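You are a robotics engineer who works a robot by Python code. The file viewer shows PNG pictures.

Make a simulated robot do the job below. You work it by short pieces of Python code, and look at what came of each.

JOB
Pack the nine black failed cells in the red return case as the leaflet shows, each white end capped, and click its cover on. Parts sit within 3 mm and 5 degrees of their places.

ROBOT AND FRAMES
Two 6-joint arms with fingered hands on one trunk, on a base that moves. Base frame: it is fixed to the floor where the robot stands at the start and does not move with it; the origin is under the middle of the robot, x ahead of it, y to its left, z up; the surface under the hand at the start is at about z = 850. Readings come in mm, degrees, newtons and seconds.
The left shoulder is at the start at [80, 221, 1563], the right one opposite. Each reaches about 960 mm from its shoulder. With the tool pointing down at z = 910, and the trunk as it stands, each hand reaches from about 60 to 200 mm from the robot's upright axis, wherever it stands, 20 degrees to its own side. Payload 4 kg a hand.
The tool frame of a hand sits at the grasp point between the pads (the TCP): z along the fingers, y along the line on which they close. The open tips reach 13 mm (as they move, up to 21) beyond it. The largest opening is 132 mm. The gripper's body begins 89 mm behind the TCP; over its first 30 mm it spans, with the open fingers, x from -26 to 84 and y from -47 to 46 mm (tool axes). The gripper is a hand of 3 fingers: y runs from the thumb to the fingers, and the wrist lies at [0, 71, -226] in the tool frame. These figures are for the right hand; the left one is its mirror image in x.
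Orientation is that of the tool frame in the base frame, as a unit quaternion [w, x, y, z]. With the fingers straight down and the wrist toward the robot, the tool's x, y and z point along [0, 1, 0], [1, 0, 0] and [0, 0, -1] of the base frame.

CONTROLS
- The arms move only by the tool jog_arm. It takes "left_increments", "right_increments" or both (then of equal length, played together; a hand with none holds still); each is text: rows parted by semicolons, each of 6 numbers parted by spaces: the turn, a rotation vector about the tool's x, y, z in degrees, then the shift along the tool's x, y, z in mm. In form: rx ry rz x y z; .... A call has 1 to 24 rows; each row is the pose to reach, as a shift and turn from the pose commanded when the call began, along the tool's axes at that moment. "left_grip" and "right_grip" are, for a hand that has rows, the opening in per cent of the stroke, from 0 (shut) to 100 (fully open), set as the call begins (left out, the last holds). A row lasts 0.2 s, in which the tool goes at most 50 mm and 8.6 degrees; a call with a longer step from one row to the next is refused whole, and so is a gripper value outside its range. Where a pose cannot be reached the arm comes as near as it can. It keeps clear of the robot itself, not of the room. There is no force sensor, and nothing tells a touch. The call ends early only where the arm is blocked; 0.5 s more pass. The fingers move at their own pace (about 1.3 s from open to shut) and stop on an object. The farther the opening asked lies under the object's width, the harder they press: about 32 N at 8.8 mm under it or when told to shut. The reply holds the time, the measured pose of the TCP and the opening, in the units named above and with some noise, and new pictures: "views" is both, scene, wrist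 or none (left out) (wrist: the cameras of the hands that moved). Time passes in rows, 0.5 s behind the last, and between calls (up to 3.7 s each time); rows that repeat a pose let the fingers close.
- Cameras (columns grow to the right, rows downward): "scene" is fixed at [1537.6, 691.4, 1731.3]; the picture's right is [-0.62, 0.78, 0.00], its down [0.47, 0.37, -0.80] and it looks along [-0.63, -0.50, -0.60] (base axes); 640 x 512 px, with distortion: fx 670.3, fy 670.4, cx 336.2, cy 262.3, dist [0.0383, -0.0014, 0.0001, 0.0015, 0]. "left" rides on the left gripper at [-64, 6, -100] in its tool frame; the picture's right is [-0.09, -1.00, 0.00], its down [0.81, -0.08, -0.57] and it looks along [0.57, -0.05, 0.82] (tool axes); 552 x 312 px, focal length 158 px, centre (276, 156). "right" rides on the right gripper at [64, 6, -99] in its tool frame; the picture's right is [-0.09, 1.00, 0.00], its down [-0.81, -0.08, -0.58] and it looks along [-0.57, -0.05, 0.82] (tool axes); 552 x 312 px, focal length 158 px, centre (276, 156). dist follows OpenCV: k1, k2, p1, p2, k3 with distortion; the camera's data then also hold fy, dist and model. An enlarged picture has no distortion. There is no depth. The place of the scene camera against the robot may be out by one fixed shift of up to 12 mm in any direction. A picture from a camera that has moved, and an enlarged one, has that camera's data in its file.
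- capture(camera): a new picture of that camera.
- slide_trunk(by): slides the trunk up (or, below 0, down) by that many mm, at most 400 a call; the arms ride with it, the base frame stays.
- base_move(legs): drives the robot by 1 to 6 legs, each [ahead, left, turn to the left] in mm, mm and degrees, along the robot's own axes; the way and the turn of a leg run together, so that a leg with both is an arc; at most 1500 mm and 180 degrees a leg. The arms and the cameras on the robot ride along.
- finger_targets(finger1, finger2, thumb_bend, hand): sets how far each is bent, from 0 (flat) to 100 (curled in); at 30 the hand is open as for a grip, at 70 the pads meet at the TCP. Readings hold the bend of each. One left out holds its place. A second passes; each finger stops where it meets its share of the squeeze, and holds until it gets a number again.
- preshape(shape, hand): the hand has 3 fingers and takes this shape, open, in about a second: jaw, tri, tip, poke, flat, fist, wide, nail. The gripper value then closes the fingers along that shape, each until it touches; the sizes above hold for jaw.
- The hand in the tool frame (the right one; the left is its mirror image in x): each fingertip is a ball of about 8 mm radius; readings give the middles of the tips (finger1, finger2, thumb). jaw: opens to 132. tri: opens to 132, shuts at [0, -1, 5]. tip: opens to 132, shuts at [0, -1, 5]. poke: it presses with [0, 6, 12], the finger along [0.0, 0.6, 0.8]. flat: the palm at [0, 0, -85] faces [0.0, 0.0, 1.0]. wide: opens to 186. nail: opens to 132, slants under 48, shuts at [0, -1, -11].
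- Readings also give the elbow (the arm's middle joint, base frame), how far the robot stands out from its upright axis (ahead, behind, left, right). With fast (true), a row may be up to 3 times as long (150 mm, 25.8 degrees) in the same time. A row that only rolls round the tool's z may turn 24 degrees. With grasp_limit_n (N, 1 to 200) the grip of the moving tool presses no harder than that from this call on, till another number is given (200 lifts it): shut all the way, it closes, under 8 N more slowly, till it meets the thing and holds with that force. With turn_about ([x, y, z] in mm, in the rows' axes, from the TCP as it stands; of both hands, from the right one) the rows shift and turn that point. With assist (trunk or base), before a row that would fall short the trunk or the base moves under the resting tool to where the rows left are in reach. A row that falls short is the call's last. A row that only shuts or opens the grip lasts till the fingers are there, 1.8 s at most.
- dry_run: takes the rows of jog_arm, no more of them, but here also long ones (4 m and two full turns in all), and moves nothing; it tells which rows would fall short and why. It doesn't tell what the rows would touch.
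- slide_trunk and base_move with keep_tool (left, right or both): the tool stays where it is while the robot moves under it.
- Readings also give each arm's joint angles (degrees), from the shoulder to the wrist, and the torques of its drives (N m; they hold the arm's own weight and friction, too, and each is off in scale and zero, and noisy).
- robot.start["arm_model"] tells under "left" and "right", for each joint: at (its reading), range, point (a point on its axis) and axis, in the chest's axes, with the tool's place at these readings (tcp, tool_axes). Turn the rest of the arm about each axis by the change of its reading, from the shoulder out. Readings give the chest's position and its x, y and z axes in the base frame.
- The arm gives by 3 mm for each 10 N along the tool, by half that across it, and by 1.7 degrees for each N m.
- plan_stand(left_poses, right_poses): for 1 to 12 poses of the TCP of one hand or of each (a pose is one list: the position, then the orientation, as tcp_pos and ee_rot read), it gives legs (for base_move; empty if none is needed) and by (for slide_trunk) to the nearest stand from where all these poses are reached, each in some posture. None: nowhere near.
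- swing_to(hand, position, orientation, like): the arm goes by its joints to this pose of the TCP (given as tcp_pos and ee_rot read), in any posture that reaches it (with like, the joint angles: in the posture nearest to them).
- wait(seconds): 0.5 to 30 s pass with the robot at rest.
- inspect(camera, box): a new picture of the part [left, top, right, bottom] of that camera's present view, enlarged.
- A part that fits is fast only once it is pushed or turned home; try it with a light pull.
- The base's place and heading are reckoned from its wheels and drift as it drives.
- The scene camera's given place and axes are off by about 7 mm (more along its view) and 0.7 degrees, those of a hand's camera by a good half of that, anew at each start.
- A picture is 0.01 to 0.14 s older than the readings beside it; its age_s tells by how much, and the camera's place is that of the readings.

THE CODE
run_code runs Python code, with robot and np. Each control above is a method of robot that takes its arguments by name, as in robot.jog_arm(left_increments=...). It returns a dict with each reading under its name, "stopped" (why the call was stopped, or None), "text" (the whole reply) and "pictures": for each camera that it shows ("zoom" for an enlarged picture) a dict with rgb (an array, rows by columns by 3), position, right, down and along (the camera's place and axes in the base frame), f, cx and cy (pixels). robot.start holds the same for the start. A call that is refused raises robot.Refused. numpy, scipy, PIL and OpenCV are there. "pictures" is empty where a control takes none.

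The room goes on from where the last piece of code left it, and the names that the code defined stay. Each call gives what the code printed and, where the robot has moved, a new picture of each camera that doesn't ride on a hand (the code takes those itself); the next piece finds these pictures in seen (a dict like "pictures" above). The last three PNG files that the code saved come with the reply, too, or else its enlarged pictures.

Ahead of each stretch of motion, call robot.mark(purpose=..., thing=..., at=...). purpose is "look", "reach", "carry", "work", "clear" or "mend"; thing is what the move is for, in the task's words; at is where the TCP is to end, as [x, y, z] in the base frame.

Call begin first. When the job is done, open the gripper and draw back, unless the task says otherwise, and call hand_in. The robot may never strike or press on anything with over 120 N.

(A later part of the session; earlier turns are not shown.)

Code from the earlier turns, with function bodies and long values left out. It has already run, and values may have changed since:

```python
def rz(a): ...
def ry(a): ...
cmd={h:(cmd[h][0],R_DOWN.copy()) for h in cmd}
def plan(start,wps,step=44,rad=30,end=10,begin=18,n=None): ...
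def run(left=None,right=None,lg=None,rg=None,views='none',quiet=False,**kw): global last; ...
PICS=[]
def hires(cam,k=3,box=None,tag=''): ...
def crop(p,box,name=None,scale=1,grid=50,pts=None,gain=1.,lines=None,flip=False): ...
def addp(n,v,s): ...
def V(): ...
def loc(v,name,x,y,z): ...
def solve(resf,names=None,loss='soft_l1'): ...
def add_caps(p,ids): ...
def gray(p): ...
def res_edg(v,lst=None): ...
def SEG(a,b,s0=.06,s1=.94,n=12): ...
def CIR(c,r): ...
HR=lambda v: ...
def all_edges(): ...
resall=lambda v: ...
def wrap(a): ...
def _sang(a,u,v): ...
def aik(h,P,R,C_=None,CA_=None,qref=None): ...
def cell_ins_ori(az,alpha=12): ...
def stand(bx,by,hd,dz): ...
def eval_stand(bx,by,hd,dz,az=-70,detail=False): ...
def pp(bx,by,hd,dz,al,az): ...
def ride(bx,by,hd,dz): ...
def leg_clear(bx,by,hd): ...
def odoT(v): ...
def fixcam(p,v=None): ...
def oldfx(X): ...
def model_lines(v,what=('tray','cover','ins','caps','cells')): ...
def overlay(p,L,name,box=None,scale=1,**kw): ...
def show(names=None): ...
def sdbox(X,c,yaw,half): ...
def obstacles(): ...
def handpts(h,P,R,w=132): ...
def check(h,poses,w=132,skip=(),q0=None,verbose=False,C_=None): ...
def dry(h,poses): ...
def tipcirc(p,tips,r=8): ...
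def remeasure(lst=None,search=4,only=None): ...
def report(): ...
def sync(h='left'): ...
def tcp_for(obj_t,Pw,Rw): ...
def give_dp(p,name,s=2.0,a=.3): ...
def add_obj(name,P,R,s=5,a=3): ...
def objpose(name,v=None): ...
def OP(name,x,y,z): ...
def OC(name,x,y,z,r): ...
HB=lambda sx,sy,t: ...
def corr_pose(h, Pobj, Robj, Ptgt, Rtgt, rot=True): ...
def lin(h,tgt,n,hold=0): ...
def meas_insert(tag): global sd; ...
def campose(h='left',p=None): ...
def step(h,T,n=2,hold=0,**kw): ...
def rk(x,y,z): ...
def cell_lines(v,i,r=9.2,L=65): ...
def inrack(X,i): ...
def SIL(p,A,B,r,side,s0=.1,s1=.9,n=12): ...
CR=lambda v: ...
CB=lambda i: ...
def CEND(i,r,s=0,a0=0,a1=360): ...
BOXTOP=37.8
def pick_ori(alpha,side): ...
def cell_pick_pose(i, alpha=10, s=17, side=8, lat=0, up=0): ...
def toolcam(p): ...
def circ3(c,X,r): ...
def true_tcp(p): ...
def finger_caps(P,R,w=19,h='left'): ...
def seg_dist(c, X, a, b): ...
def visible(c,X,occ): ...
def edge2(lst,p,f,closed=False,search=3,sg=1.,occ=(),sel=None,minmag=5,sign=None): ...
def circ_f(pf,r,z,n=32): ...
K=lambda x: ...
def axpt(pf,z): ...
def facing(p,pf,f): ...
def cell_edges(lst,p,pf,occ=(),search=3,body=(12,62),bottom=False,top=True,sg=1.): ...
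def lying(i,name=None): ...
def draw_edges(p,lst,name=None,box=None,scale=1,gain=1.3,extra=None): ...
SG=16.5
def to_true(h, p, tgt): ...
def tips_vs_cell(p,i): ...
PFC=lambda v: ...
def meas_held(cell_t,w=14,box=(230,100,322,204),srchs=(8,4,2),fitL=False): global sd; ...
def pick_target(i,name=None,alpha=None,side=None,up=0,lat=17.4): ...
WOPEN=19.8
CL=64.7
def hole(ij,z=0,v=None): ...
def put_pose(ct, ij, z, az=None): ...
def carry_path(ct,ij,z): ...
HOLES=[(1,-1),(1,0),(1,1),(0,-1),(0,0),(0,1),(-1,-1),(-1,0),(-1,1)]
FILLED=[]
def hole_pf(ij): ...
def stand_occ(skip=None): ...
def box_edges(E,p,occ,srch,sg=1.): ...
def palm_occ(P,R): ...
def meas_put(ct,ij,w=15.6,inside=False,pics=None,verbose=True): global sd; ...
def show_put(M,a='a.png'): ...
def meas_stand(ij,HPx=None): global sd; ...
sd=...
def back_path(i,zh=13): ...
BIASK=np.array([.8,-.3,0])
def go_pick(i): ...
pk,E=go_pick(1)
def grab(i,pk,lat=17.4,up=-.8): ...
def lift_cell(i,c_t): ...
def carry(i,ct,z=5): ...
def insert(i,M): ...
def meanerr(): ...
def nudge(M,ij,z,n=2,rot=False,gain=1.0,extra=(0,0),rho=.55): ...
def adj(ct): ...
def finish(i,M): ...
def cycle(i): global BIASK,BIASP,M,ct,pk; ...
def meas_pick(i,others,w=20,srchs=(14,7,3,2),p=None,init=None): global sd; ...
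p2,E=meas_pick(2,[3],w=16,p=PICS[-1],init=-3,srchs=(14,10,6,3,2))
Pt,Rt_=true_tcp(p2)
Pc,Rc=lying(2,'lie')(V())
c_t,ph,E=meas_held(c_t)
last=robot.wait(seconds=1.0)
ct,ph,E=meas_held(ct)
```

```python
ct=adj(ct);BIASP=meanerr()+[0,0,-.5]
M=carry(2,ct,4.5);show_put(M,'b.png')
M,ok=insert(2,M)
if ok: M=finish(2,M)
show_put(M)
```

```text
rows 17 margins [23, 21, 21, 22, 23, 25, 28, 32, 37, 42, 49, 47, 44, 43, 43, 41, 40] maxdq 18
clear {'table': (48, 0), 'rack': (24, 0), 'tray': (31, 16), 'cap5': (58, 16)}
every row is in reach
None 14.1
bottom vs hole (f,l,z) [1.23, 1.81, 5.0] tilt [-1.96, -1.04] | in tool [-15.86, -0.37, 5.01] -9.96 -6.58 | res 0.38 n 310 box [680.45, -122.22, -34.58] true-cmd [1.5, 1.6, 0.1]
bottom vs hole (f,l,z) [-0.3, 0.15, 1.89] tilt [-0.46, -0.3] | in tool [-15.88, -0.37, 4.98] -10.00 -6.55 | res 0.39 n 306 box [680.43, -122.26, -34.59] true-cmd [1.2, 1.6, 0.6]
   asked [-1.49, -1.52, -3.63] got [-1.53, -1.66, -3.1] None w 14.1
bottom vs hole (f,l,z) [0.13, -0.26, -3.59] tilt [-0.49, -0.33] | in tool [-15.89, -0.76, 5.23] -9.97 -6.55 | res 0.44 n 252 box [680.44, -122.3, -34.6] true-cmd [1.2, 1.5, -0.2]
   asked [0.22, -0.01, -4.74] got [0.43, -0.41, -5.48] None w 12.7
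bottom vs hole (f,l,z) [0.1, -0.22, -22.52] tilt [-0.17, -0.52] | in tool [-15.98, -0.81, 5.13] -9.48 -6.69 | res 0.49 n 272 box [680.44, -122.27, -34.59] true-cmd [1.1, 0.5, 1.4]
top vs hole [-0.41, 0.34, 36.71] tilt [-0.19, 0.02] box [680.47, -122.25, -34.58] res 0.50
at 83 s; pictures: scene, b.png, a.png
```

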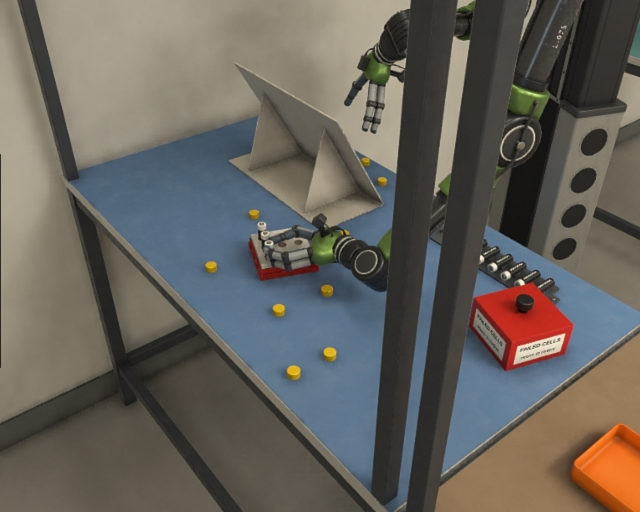

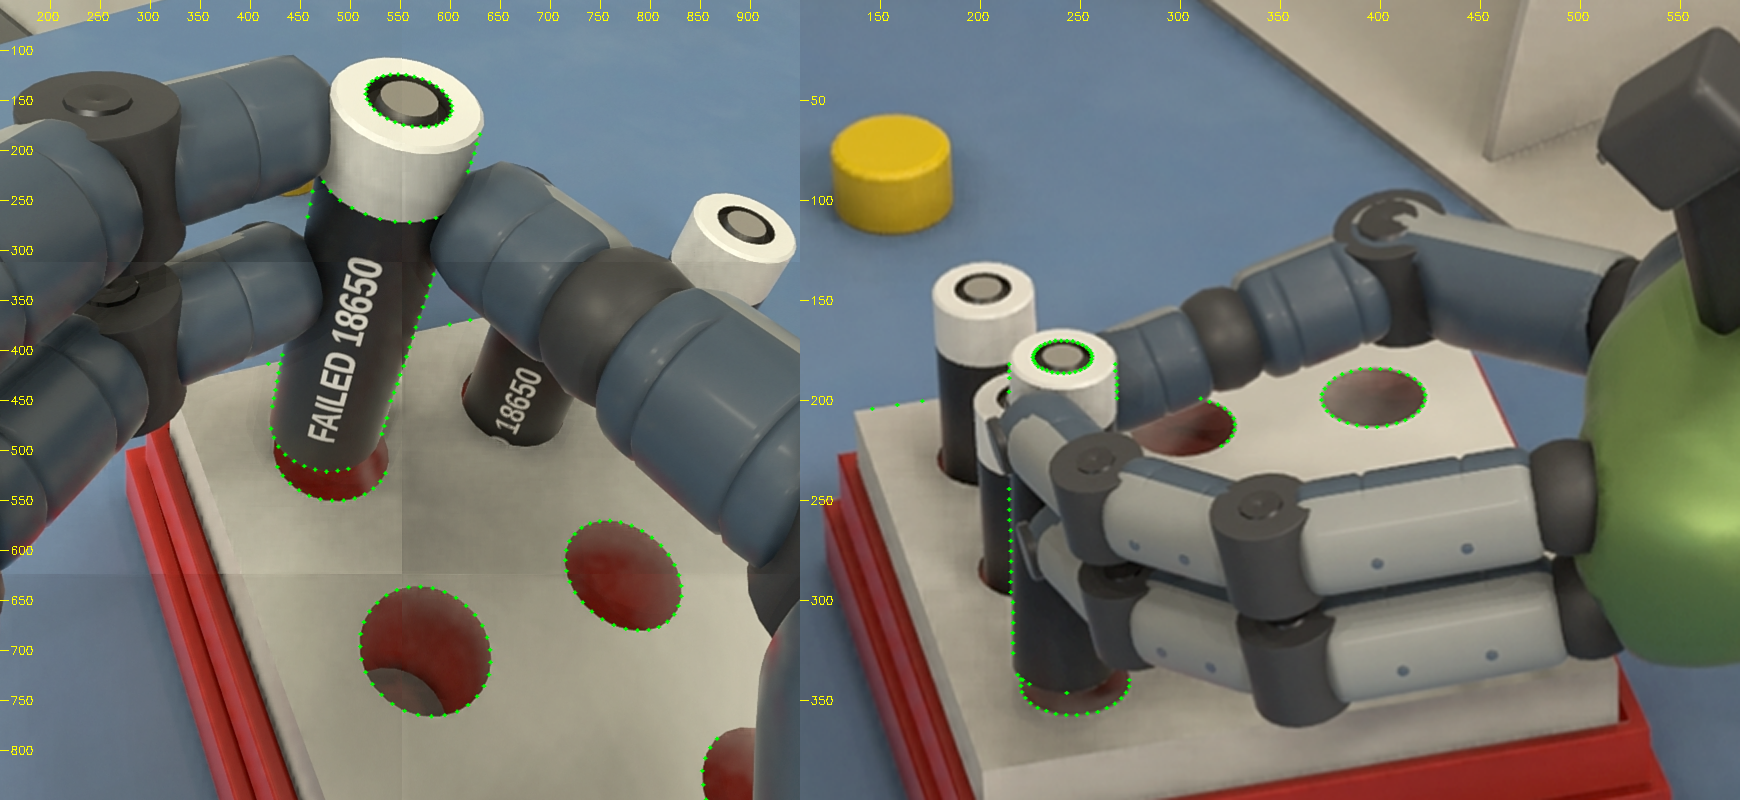

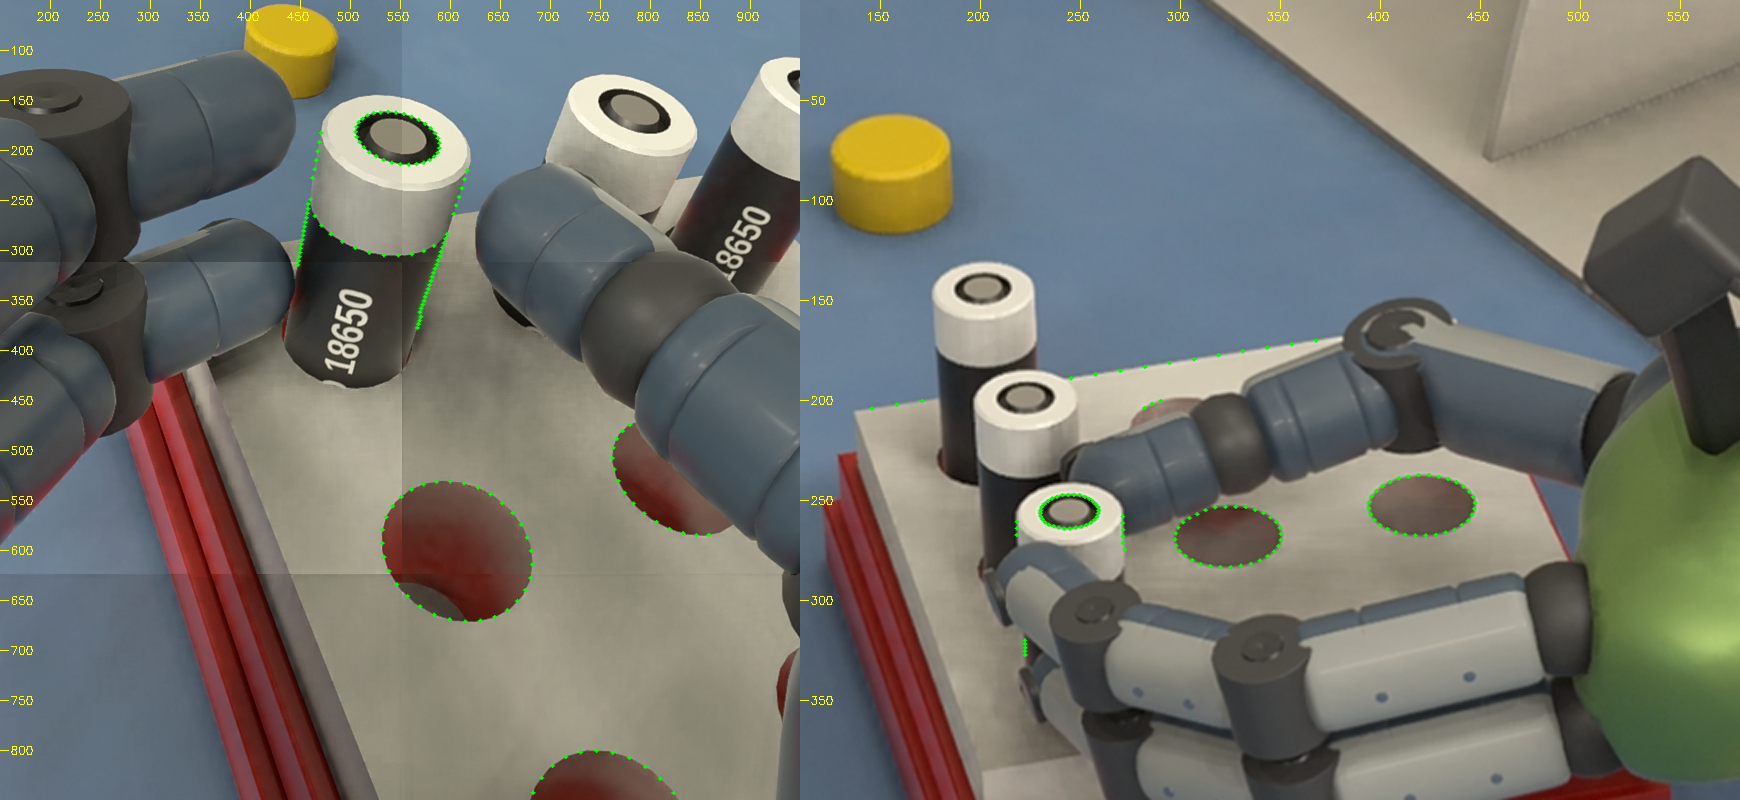

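```python
ALPHA=3;SIDE=5
STAND={(1,-1):[-.41,.18,36.7],(1,0):[-.47,.34,36.7],(1,1):[-.41,.34,36.7]}
def stand_pf(ij): return lambda v:(hole(ij,0,v)+STAND[ij],np.eye(3))
_box_edges=box_edges
def box_edges(E,p,occ,srch,sg=1.):
    _box_edges(E,p,occ,srch,sg)
    if p['h']!='scene':
        cn=lambda a,b:(lambda v:loc(v,'box',57*a,57*b,BOXTOP))
        edge2(E,p,SEG(cn(-1,1),cn(1,1),.03,.97,24),False,srch,sg,occ,minmag=12)
    if srch<=8:
        for ij in STAND:
            o=[c for c in occ if np.linalg.norm(c[0]-hole(ij,-5))>1.5]
            edge2(E,p,circ_f(stand_pf(ij),K(5.1),K(0),16),True,min(srch,4),3.,o,minmag=15)
def grab(i,pk,lat=17.3,up=.8):
    v=V();G=pick_target(i,None,up=up,lat=lat);G=(G[0]+rz(v['rack'][2])@[v['lie'][0]-.3,0,0],G[1])
    T=to_true('left',pk,G);e=true_tcp(pk)[0]-cmd['left'][0];T=(T[0]+.4*(e-BIASK),cmd['left'][1])
    run(left=plan(cmd['left'],[(T[0]+[0,0,11],T[1]),T],step=7,rad=4,begin=7,end=3),quiet=True)
    oth=[j for j in range(i+1,9)][:1]
    p1,E=meas_pick(i,oth,w=19,srchs=(14,10,6,3,2));h=tips_vs_cell(p1,i)[2,2]
    if h>.9:
        run(left=[(cmd['left'][0]-[0,0,h],cmd['left'][1])],quiet=True);print('down',h)
    robot.mark(purpose='work',thing='failed cell %d'%(i+1),at=list(map(float,T[0])))
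    r=run(left=[cmd['left']],lg=0,grasp_limit_n=8,quiet=True);print('closed',r['left_grip_width'],r['left_fingertips'])
    p2,E=meas_pick(i,oth,w=16,init=-2,srchs=(14,10,6,3,2))
    Pt,Rt_=true_tcp(p2);Pc,Rc=lying(i,'lie')(V());c_t=(Rt_.T@(Pc-Pt),Rt_.T@Rc)
    return c_t,p2,E
def cycle(i):
    global pk,ct,M,BIASP,BIASK,c_t
    o=go_pick(i)
    if o is None: return
    pk,E=o;BIASK=.6*BIASK+.4*(true_tcp(pk)[0]-cmd['left'][0])
    if np.std(res_edg(V(),E))>.8 or np.abs(V()['lie']).max()>4: print('ODD');draw_edges(pk,E,'a.png');return
    c_t,p2,E=grab(i,pk);draw_edges(p2,E,'c.png',box=(150,100,900,624))
    c_t,ph,E=meas_held(c_t)
    if c_t[0][2]>6.3: print('HIGH');return
    ct,ph,E=lift_cell(i,c_t)
    if last['left_grip_width']<11 or np.std(res_edg(V(),E))>.7 or len(res_edg(V(),E))<50 or ct[0][2]-28*ct[1][2,2]>9.3: print('GRIP?');draw_edges(ph,E,'a.png');return
    place(i)
def place(i):
    global ct,M,BIASP
    ct=adj(ct);BIASP=meanerr()+[0,0,-.5]
    M=carry(i,ct,4)
    if M is None: return
    show_put(M,'b.png')
    M,ok=insert(i,M)
    if ok:
        M=finish(i,M)
        if HOLES[i] in FILLED: STAND[HOLES[i]]=(objpose('cell')[0]-hole(HOLES[i])).tolist()
    show_put(M)
cycle(3)
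```

```text
rows 18 margins [34, 40, 43, 45, 46, 40, 35, 30, 26, 23, 21, 19, 18, 18, 19, 20, 20, 21] maxdq 17
clear {'table': (21, 17), 'tray': (9, 0), 'cap5': (42, 0)}
every row is in reach
None 19.3
dp [0.41, -0.41, -0.29] lie [0.05, 0.07, 0.55] [[-0.02, 0.01, -0.08]] res 0.40 n 176 true-cmd [1.5, -0.6, -0.5]
tips [[-3.8, 17.2, 17.1], [-27.8, 17.0, 18.3], [-15.6, -18.8, 15.3]]
dp [1.03, -1.14, 0.54] lie [-0.31, -0.5, 0.43] [[-0.07, 0.49, 1.3]] res 0.39 n 115 true-cmd [1.7, -1.2, 1.3]
tips [[-3.9, 17.2, 3.3], [-27.9, 17.0, 4.6], [-15.8, -18.7, 1.6]]
down 1.6
closed 18.2 [[-11.4, 15.8, 4.7], [11.6, 17.2, 3.7], [-0.6, -14.7, 3.2]]
dp [0.03, -1.14, 0.39] lie [-0.51, -1.87, -1.4] [[-0.02, 0.18, 1.25]] res 0.61 n 112 true-cmd [1.1, -2.1, 1.7]
tips [[-4.2, 17.5, 2.1], [-28.2, 17.4, 3.3], [-16.1, -18.4, 0.5]]
cell in tool [-16.42, 0.76, 4.96] tilt z -3.15 y -1.58 res 0.34 82 sd [0.11, 0.04, 0.2, 3.88, 0.96, 0.06]
lifted 17.0 [[-11.6, 15.7, 5.0], [11.6, 16.1, 5.1], [-0.6, -14.7, 3.2]]
cell in tool [-16.13, 0.52, 4.81] tilt z -5.82 y -2.08 res 0.5 90 sd [0.11, 0.04, 0.21, 3.94, 1.01, 0.11]
rows 17 margins [18, 16, 17, 18, 19, 21, 24, 28, 33, 38, 45, 52, 56, 51, 46, 45, 44] maxdq 15
clear {'table': (50, 0), 'rack': (26, 0), 'tray': (31, 16)}
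every row is in reach
None 16.8
bottom vs hole (f,l,z) [-1.68, 0.33, 3.52] tilt [0.98, 0.03] | in tool [-15.69, 0.3, 5.45] -4.53 -1.93 | res 0.38 n 461 box [680.41, -122.32, -34.65] true-cmd [1.2, 2.0, -0.8]
bottom vs hole (f,l,z) [0.16, -0.47, 2.22] tilt [0.8, 0.04] | in tool [-15.86, 0.32, 5.08] -4.66 -1.93 | res 0.43 n 454 box [680.4, -122.28, -34.68] true-cmd [0.9, 1.2, 0.2]
   asked [1.33, -0.15, -2.49] got [1.84, -0.8, -1.3] None w 16.8
bottom vs hole (f,l,z) [0.46, -0.4, -3.47] tilt [1.06, 0.05] | in tool [-15.86, 0.32, 5.17] -4.47 -1.87 | res 0.47 n 388 box [680.36, -122.31, -34.71] true-cmd [0.9, 0.5, -0.3]
   asked [-0.07, 0.37, -5.16] got [0.3, 0.07, -5.7] None w 16.8
bottom vs hole (f,l,z) [-0.43, 0.07, -24.64] tilt [1.3, -1.26] | in tool [-15.85, -0.3, 5.59] -4.12 -3.26 | res 0.40 n 365 box [680.39, -122.35, -34.62] true-cmd [0.1, 0.9, -0.7]
top vs hole [-0.29, 0.33, 36.69] tilt [-0.07, -0.04] box [680.42, -122.3, -34.65] res 0.44
at 100 s; pictures: scene, c.png, b.png, a.png
```

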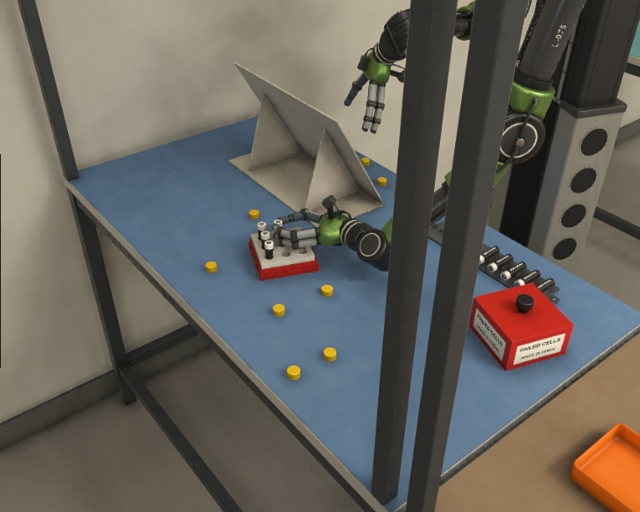

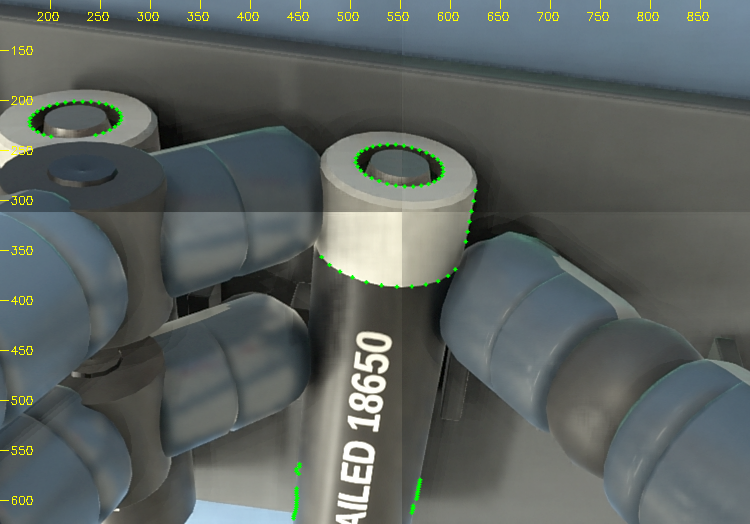

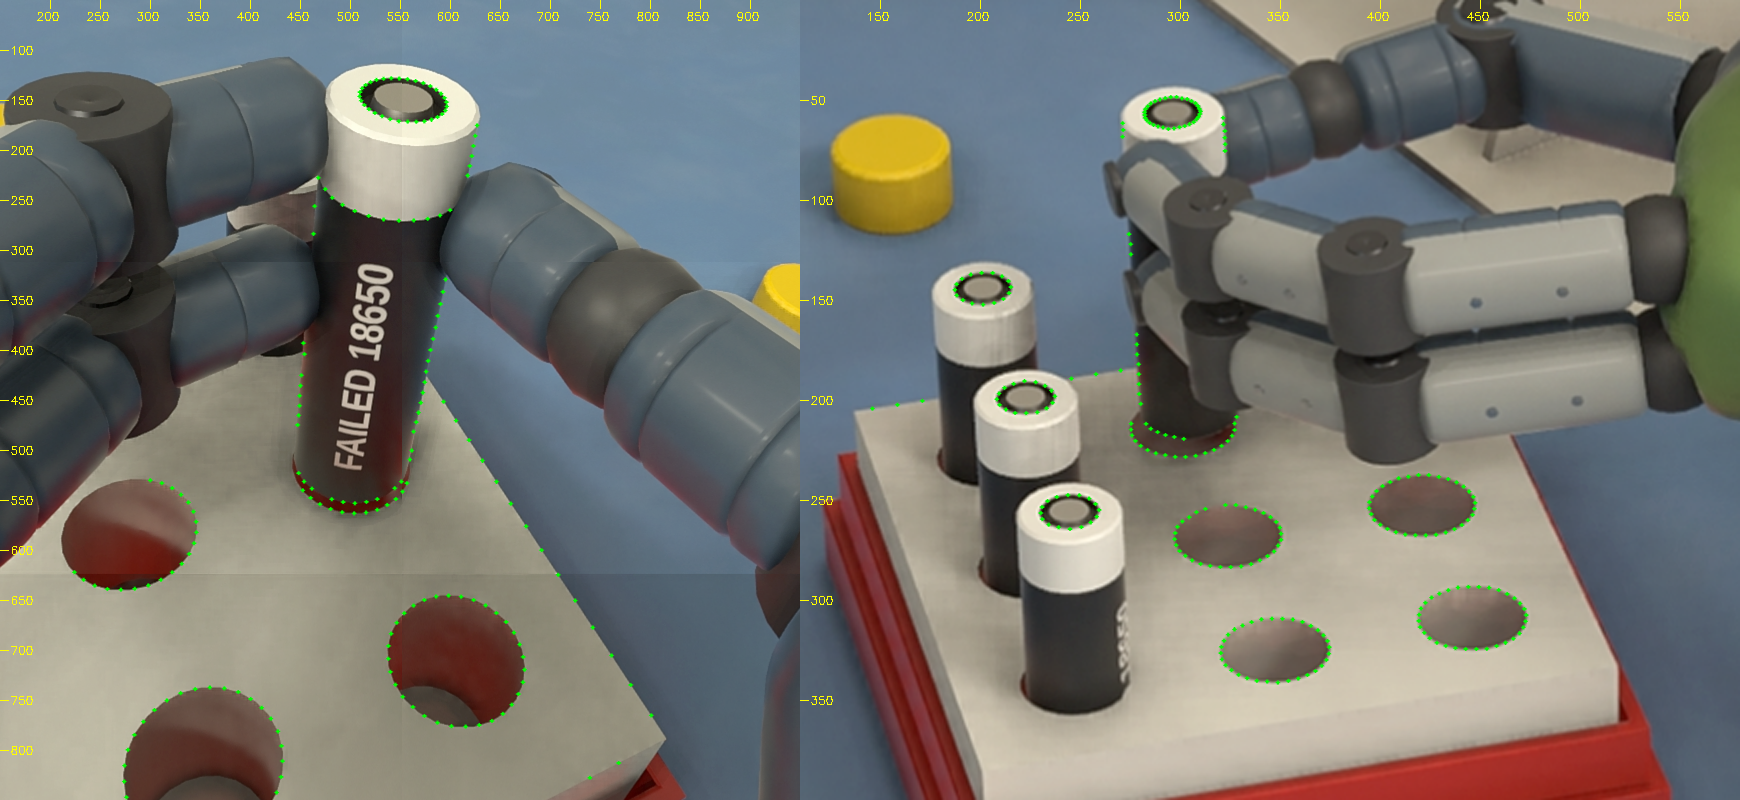

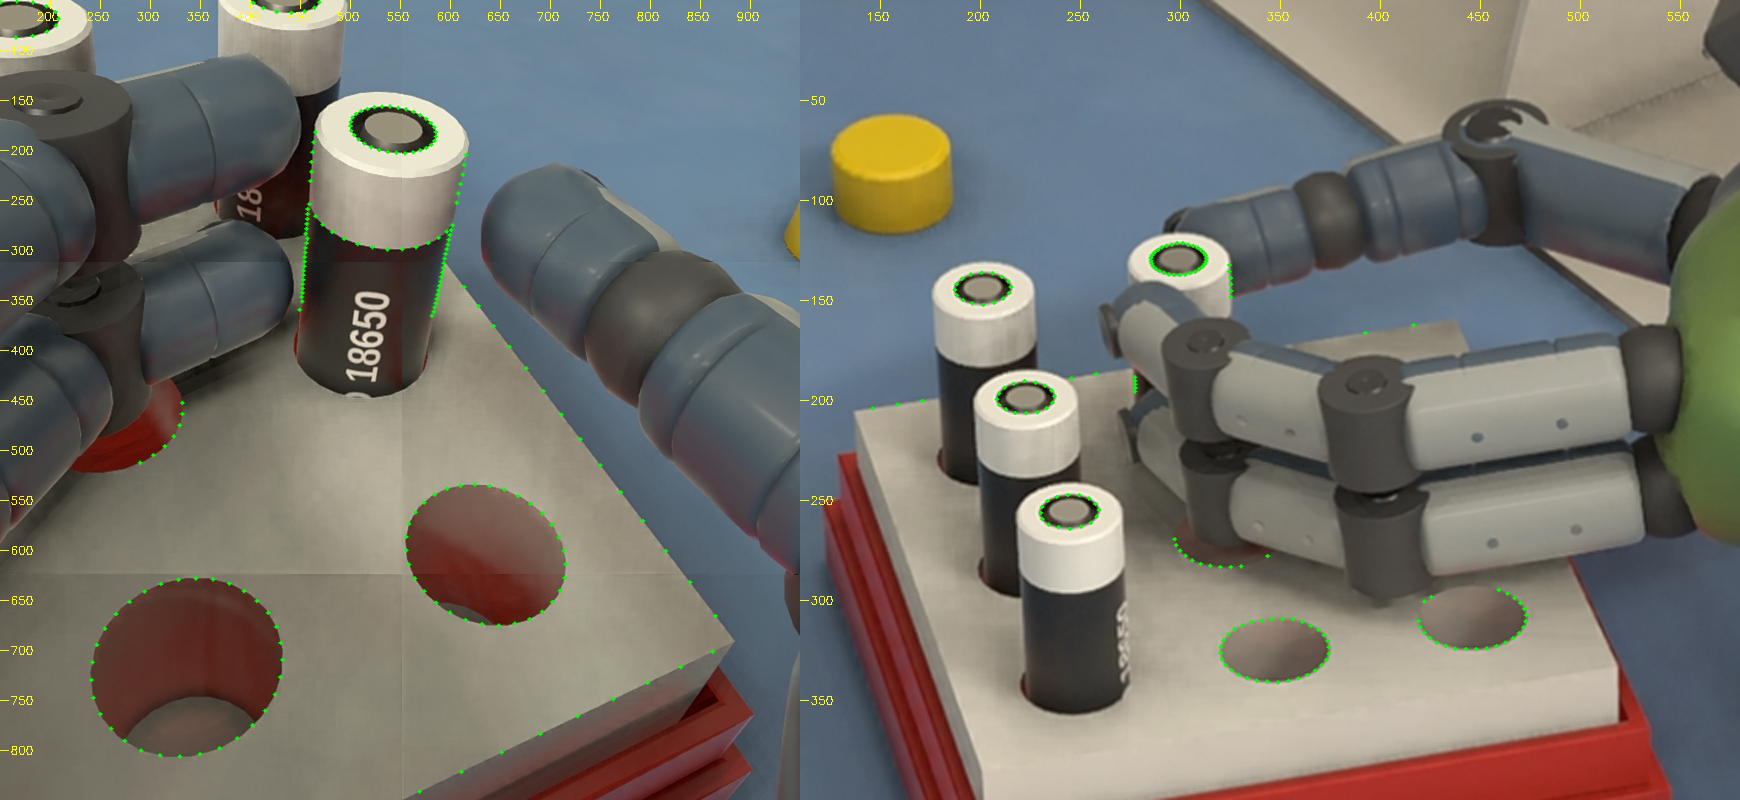

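```python
grab.__defaults__=(17.3,-.3)
def adj(ct): return ct[0]+[.4,0,.4],ry(1.0)@ct[1]
cycle(4)
```

```text
rows 19 margins [37, 42, 55, 49, 42, 37, 32, 27, 23, 21, 18, 16, 15, 14, 14, 16, 17, 17, 17] maxdq 16
clear {'table': (22, 18), 'tray': (9, 0), 'cap1': (49, 0)}
every row is in reach
None 19.4
dp [0.47, -1.12, 1.32] lie [0.13, 0.71, 2.25] [[-0.07, -0.11, -0.08]] res 0.36 n 177 true-cmd [0.7, -1.4, 0.5]
tips [[-4.8, 15.7, 18.5], [-28.7, 15.6, 19.8], [-16.7, -20.2, 16.6]]
dp [0.42, -0.69, -0.73] lie [-0.09, -0.31, 2.25] [[-0.06, 0.3, -0.32]] res 0.59 n 90 true-cmd [1.5, -2.0, 3.0]
tips [[-3.7, 16.9, 3.3], [-27.6, 16.9, 4.5], [-15.7, -18.9, 1.4]]
down 1.4
closed 17.0 [[-11.8, 14.6, 5.1], [12.4, 15.7, 4.6], [-0.3, -16.0, 3.5]]
dp [0.16, -1.48, -0.96] lie [-0.06, -1.75, -1.01] [[-0.04, 0.23, 1.39]] res 0.39 n 105 true-cmd [1.3, -2.5, 3.6]
tips [[-3.8, 17.8, 2.5], [-27.8, 17.8, 3.7], [-15.8, -18.0, 0.7]]
cell in tool [-16.1, 0.43, 5.31] tilt z -3.08 y -1.09 res 0.42 83 sd [0.11, 0.04, 0.21, 3.85, 0.91, 0.06]
lifted 14.1 [[-11.8, 14.6, 5.1], [11.5, 11.7, 4.4], [-0.2, -13.9, 2.7]]
cell in tool [-16.76, 0.08, 2.91] tilt z -13.42 y -2.99 res 0.82 34 sd [0.25, 0.08, 0.47, 3.96, 1.02, 0.82]
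GRIP?
at 109 s; pictures: scene, c.png, a.png
```

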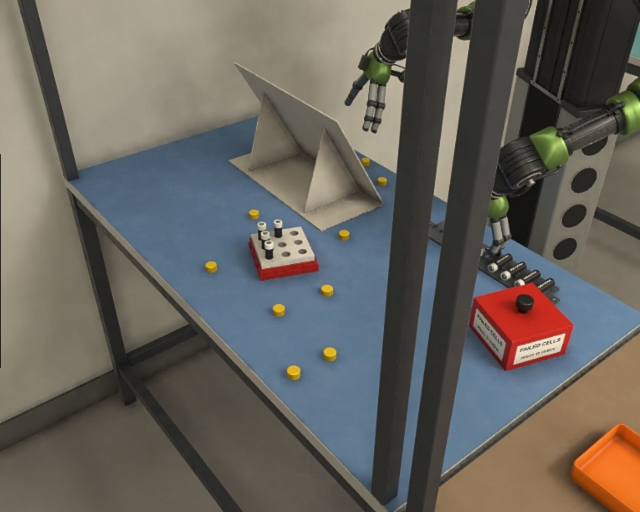

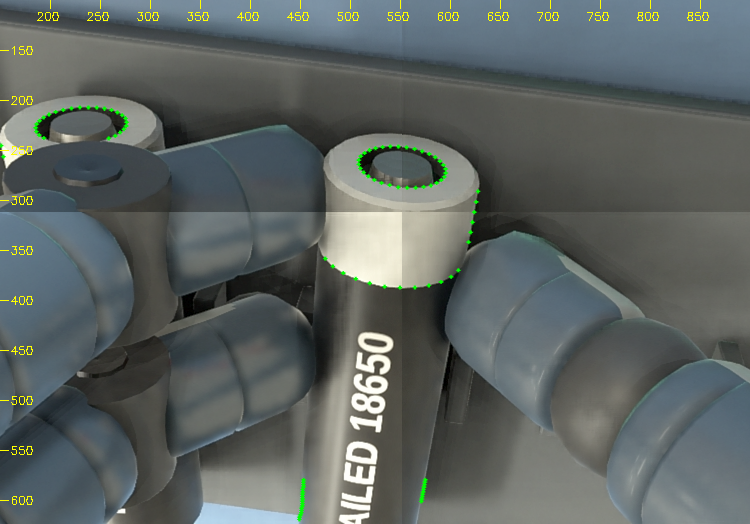

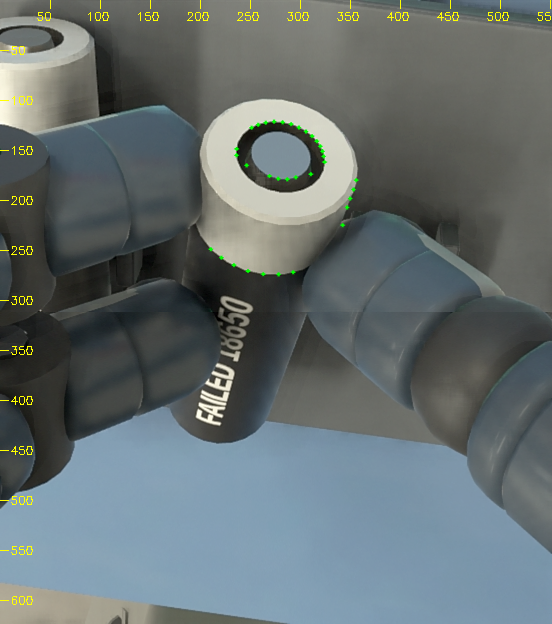

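```python
c0=(np.array([-16.5,0,1.5]),ry(-21)@c_t[1])
print(np.degrees(np.arcsin(c0[1][2,2])))
ct,ph,E=meas_held(c0,w=13,srchs=(20,12,6,3,2));draw_edges(ph,E,'a.png',scale=1.2)
Pc,Rc=objpose('cell');print('top',inrack(Pc,4),'bottom',inrack(Pc-Rc[:,2]*CL,4))
Sx=hires('scene',6,box=(450,205,557,290),tag='sx');crop(Sx,(0,0,640,510),'b.png',gain=1.5,scale=2);
```

```text
-24.079795931329592
cell in tool [-16.12, -0.07, 2.61] tilt z -25.65 y -4.31 res 0.24 65 sd [0.21, 0.06, 0.41, 3.08, 1.04, 1.28]
top [ 0.3  0.4 37.6] bottom [-59.2   7.4  13.1]
at 109 s; pictures: a.png, b.png
```

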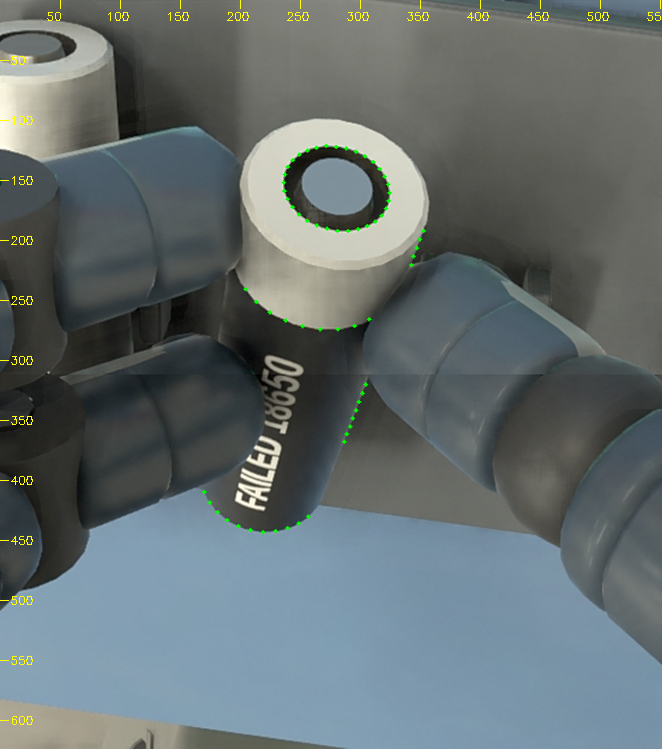

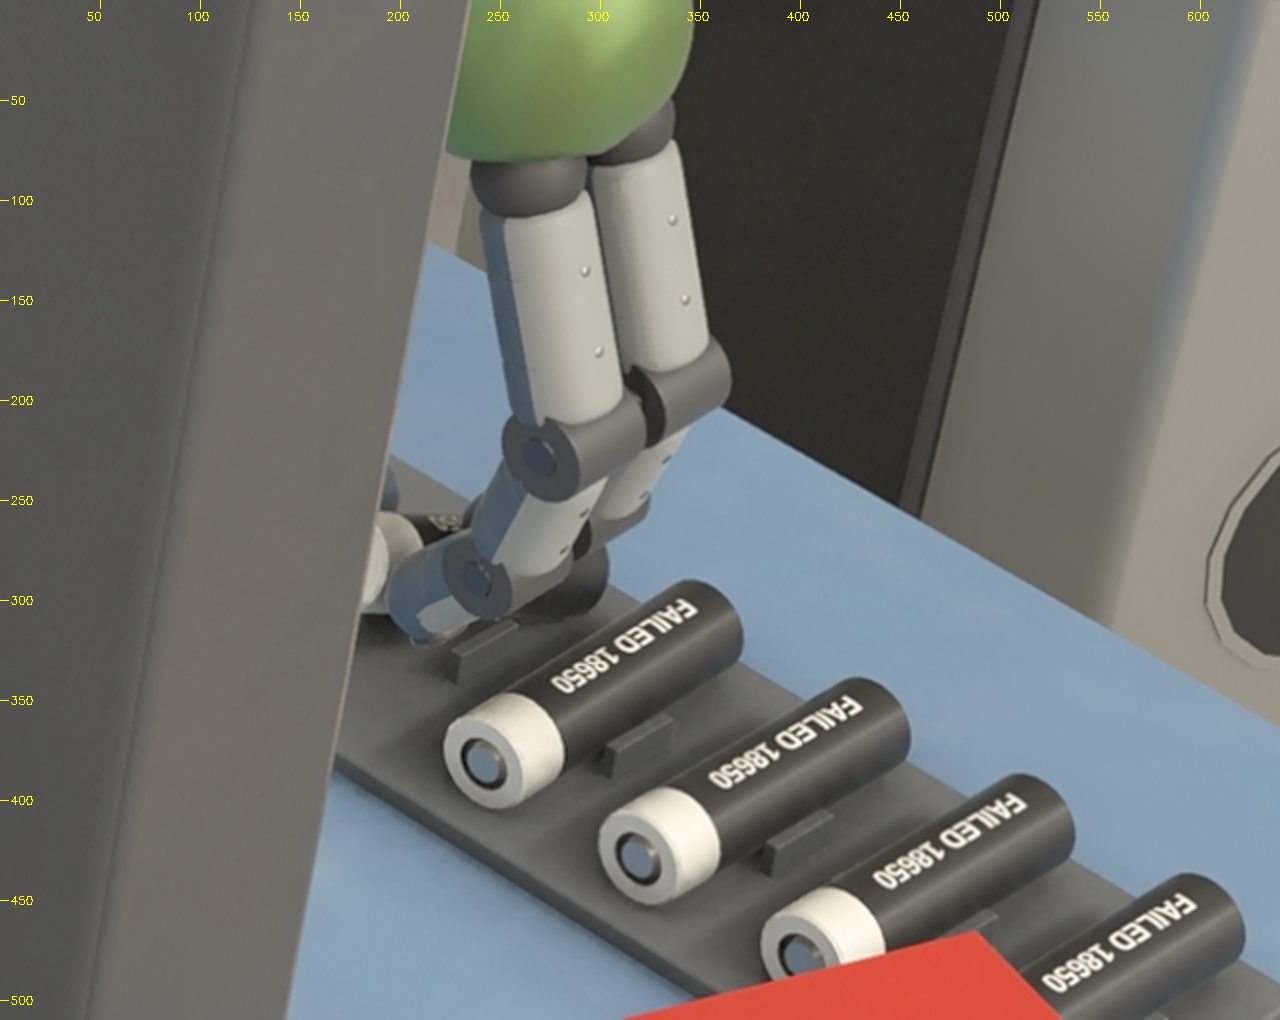

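```python
P0,R0_=cmd['left'];Pt,Rt_=true_tcp(ph);a_=Pt-Pc
def turned(deg,dz,dl=0): return (P0+rz(deg)@a_-a_+[0,0,dz]+rz(-12.4)@[0,dl,0],rz(deg)@R0_)
robot.mark(purpose='mend',thing='failed cell 5',at=list(map(float,turned(4,-19)[0])))
run(left=[turned(2.5,-3,-.5),turned(4.5,-8,-.8),turned(4.5,-13,-1),turned(3.5,-17,-1),turned(2.5,-19,-1)]);print(last['left_fingertips'])
c0=(np.array([-16.3,0,4.5]),ry(-6)@c_t[1])
ct,ph,E=meas_held(c0,w=13,srchs=(20,12,6,3,2));draw_edges(ph,E,'a.png',scale=1.2)
Pc,Rc=objpose('cell');print('top',inrack(Pc,4),'bottom',inrack(Pc-Rc[:,2]*CL,4))
```

```text
t 110.9 stopped None chest [214.1, 155.7, 1562.3] base [215.7, 154.4, -33.9]
left [413.1 219.1 877.4] err [ 1.7 -1.1  5.3] [ 0.1 -0.3  0.2] w 10.8 q [-10.0, -48.5, 0.0, 113.8, 38.5, -52.7, 104.9]
[[-12.0, 12.8, 5.6], [12.3, 12.6, 4.0], [-0.1, -11.2, 3.0]]
cell in tool [-10.72, 0.07, 13.91] tilt z -5.21 y 1.60 res 0.98 30 sd [0.26, 0.08, 0.45, 3.97, 0.97, 0.34]
top [-5.9 -2.  12.4] bottom [-70.3  -6.8   9.5]
at 111 s; pictures: scene, a.png
```

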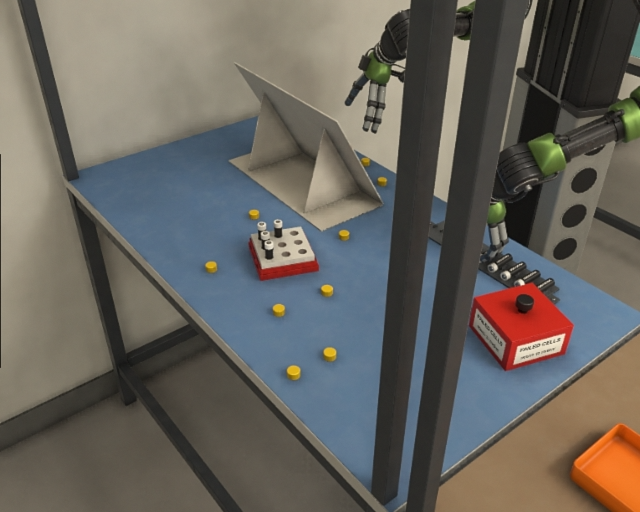

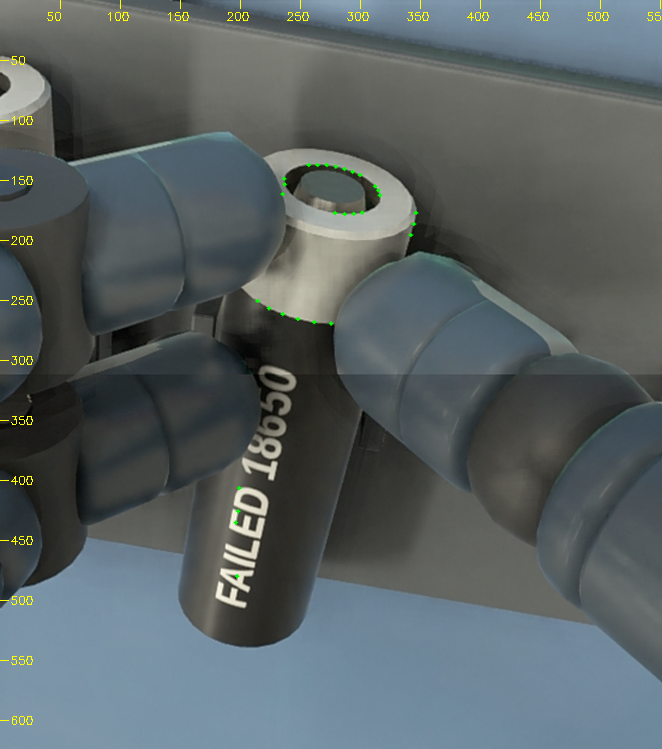

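```python
G=pick_target(4,None,up=0,lat=17.5);H=(G[0]-BIASK+rz(-12.4)@[-3.5,0,0]+[0,0,15],G[1])
run(left=[(cmd['left'][0]+[0,0,7],cmd['left'][1])],quiet=True)
run(left=lin('left',H,2),lg=WOPEN/1.32)
def meas_pick(i,others,w=20,srchs=(14,7,3,2),p=None,init=None,lie0=None):
    global sd
    p=p or hires('left',6,box=(184,80,368,184),tag='pick%d'%i);give_dp(p,'pick',1.,.1);addp('lie',np.zeros(3),[.7,.5,1.5])
    if lie0 is not None: addp('lie',lie0,[4,1.5,3])
    for j in others[:2]: addp('lie%d'%j,np.zeros(3),[.4,.4,1])
    if init is not None:
        P,R=true_tcp(p);v=V();X=rz(v['rack'][2]).T@(P+R@np.array([-16.5,.45,5.5])-lying(i)(v)[0])
        addp('lie',[X[0],X[1],init],[1.5,2,3])
    for it,srch in enumerate(srchs):
        occ=finger_caps(*true_tcp(p),w);E=[]
        cell_edges(E,p,lying(i,'lie'),occ,srch,body=(50,62),top=it>0,bottom=it>0)
        for j in others[:2]: cell_edges(E,p,lying(j,'lie%d'%j),occ,srch,body=None,top=it>0,sg=2)
        sd=solve(lambda v:res_edg(v,E),['dp_pick','lie']+['lie%d'%j for j in others[:2]])
    v=V();print('dp',np.round(v['dp_pick'][:3],2).tolist(),'lie',np.round(v['lie'],2).tolist(),[np.round(v['lie%d'%j],2).tolist() for j in others[:1]],'res %.2f n %d'%(np.std(res_edg(v,E)),len(res_edg(v,E))),'true-cmd',np.round(true_tcp(p)[0]-cmd['left'][0],1).tolist())
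    print('tips',tips_vs_cell(p,i).tolist())
    return p,E
pk,E=meas_pick(4,[5,6],lie0=[-4,-1,-2],srchs=(20,14,7,3,2));draw_edges(pk,E,'a.png',scale=1.3);
```

```text
t 112.7 stopped None chest [214.5, 155.6, 1562.2] base [215.7, 154.3, -33.9]
left [408.7 222.8 885. ] err [0.3 0.4 1. ] [ 0.1 -0.2  0.2] w 20.5 q [-8.8, -49.6, 0.0, 115.4, 38.7, -55.2, 101.9]
dp [-0.27, 0.11, 0.46] lie [-5.04, -2.49, -1.69] [[0.09, 0.58, 1.81]] res 0.48 n 187 true-cmd [0.8, -0.7, 1.0]
tips [[-3.1, 20.0, 16.8], [-27.1, 19.8, 18.0], [-15.0, -15.9, 14.9]]
at 113 s; pictures: scene, a.png
```

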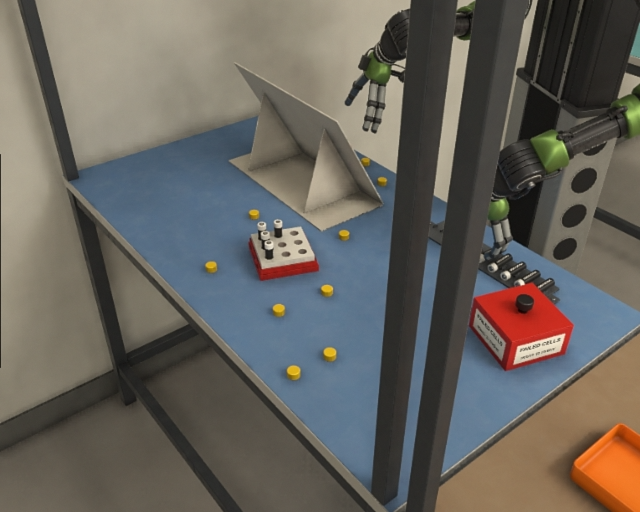

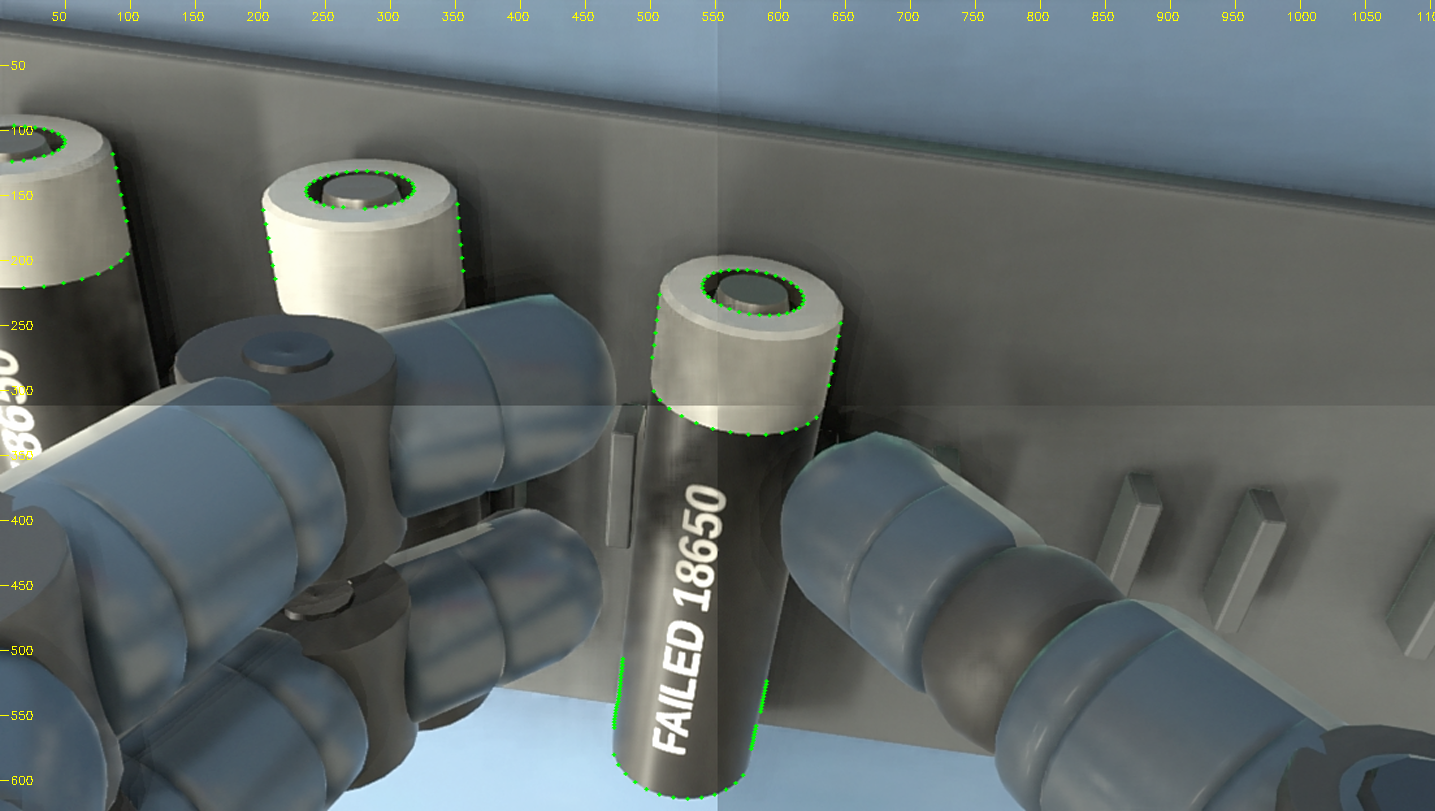

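```python
def grab(i,pk,lat=17.3,up=-.6,sg=16.3,force=9):
    v=V();l0=v['lie'].copy();G=pick_target(i,None,up=up,lat=lat);G=(G[0]+rz(v['rack'][2])@[l0[0]+SG-sg-.6,0,0],G[1])
    T=to_true('left',pk,G);e=true_tcp(pk)[0]-cmd['left'][0];T=(T[0]+.4*(e-BIASK),cmd['left'][1])
    run(left=plan(cmd['left'],[(T[0]+[0,0,11],T[1]),T],step=7,rad=4,begin=7,end=3),quiet=True)
    oth=[j for j in range(i+1,9)][:1]
    robot.mark(purpose='work',thing='failed cell %d'%(i+1),at=list(map(float,T[0])))
    r=run(left=[cmd['left']],lg=0,grasp_limit_n=force,quiet=True);print('closed',r['left_grip_width'],r['left_fingertips'])
    p2,E=meas_pick(i,oth,w=16,init=-2,srchs=(14,10,6,3,2))
    Pt,Rt_=true_tcp(p2);Pc,Rc=lying(i,'lie')(V());c_t=(Rt_.T@(Pc-Pt),Rt_.T@Rc)
    global PRESS;PRESS=float(np.clip((Pt-cmd['left'][0])[2]-BIASK[2],0,4))
    return c_t,p2,E
def ease(c_t):
    P0,R0_=cmd['left'];up=lambda z:(P0+[0,0,PRESS+z],R0_)
    run(left=[up(-.3),up(.5),up(1.3),up(2.2),up(3.2),up(4.5)],quiet=True);print('eased',PRESS,last['left_grip_width'],last['left_fingertips'])
    return meas_held(c_t,srchs=(12,8,4,2))
c_t,p2,E=grab(4,pk,lat=16.9,sg=15.3);draw_edges(p2,E,'c.png',box=(150,100,900,624))
c_t,ph,E=meas_held(c_t)
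if c_t[0][2]<6.4:
    ct,ph,E=ease(c_t);draw_edges(ph,E,'a.png',scale=1.2)
    Pc,Rc=objpose('cell');print('top',inrack(Pc,4),'bottom',inrack(Pc-Rc[:,2]*CL,4))
```

```text
closed 17.2 [[-11.9, 14.9, 5.0], [11.9, 16.1, 5.1], [0.5, -14.7, 2.7]]
dp [0.29, -0.45, 1.05] lie [-4.82, -2.59, -2.38] [[0.04, 0.08, 1.9]] res 0.47 n 120 true-cmd [2.1, -2.6, 2.5]
tips [[-2.6, 18.0, 2.3], [-26.6, 17.8, 3.5], [-14.4, -17.9, 0.5]]
cell in tool [-14.72, 0.27, 5.31] tilt z -3.19 y -2.67 res 0.34 85 sd [0.11, 0.04, 0.2, 3.87, 1.03, 0.05]
eased 2.3710444054368236 16.1 [[-11.9, 14.9, 5.0], [12.0, 15.2, 4.3], [0.5, -14.7, 2.7]]
cell in tool [-14.76, 0.54, 4.91] tilt z -6.76 y -1.81 res 0.36 87 sd [0.12, 0.04, 0.21, 3.96, 1.04, 0.14]
top [-6.2 -1.  19.7] bottom [-70.7   1.2  15.5]
at 116 s; pictures: scene, c.png, a.png
```

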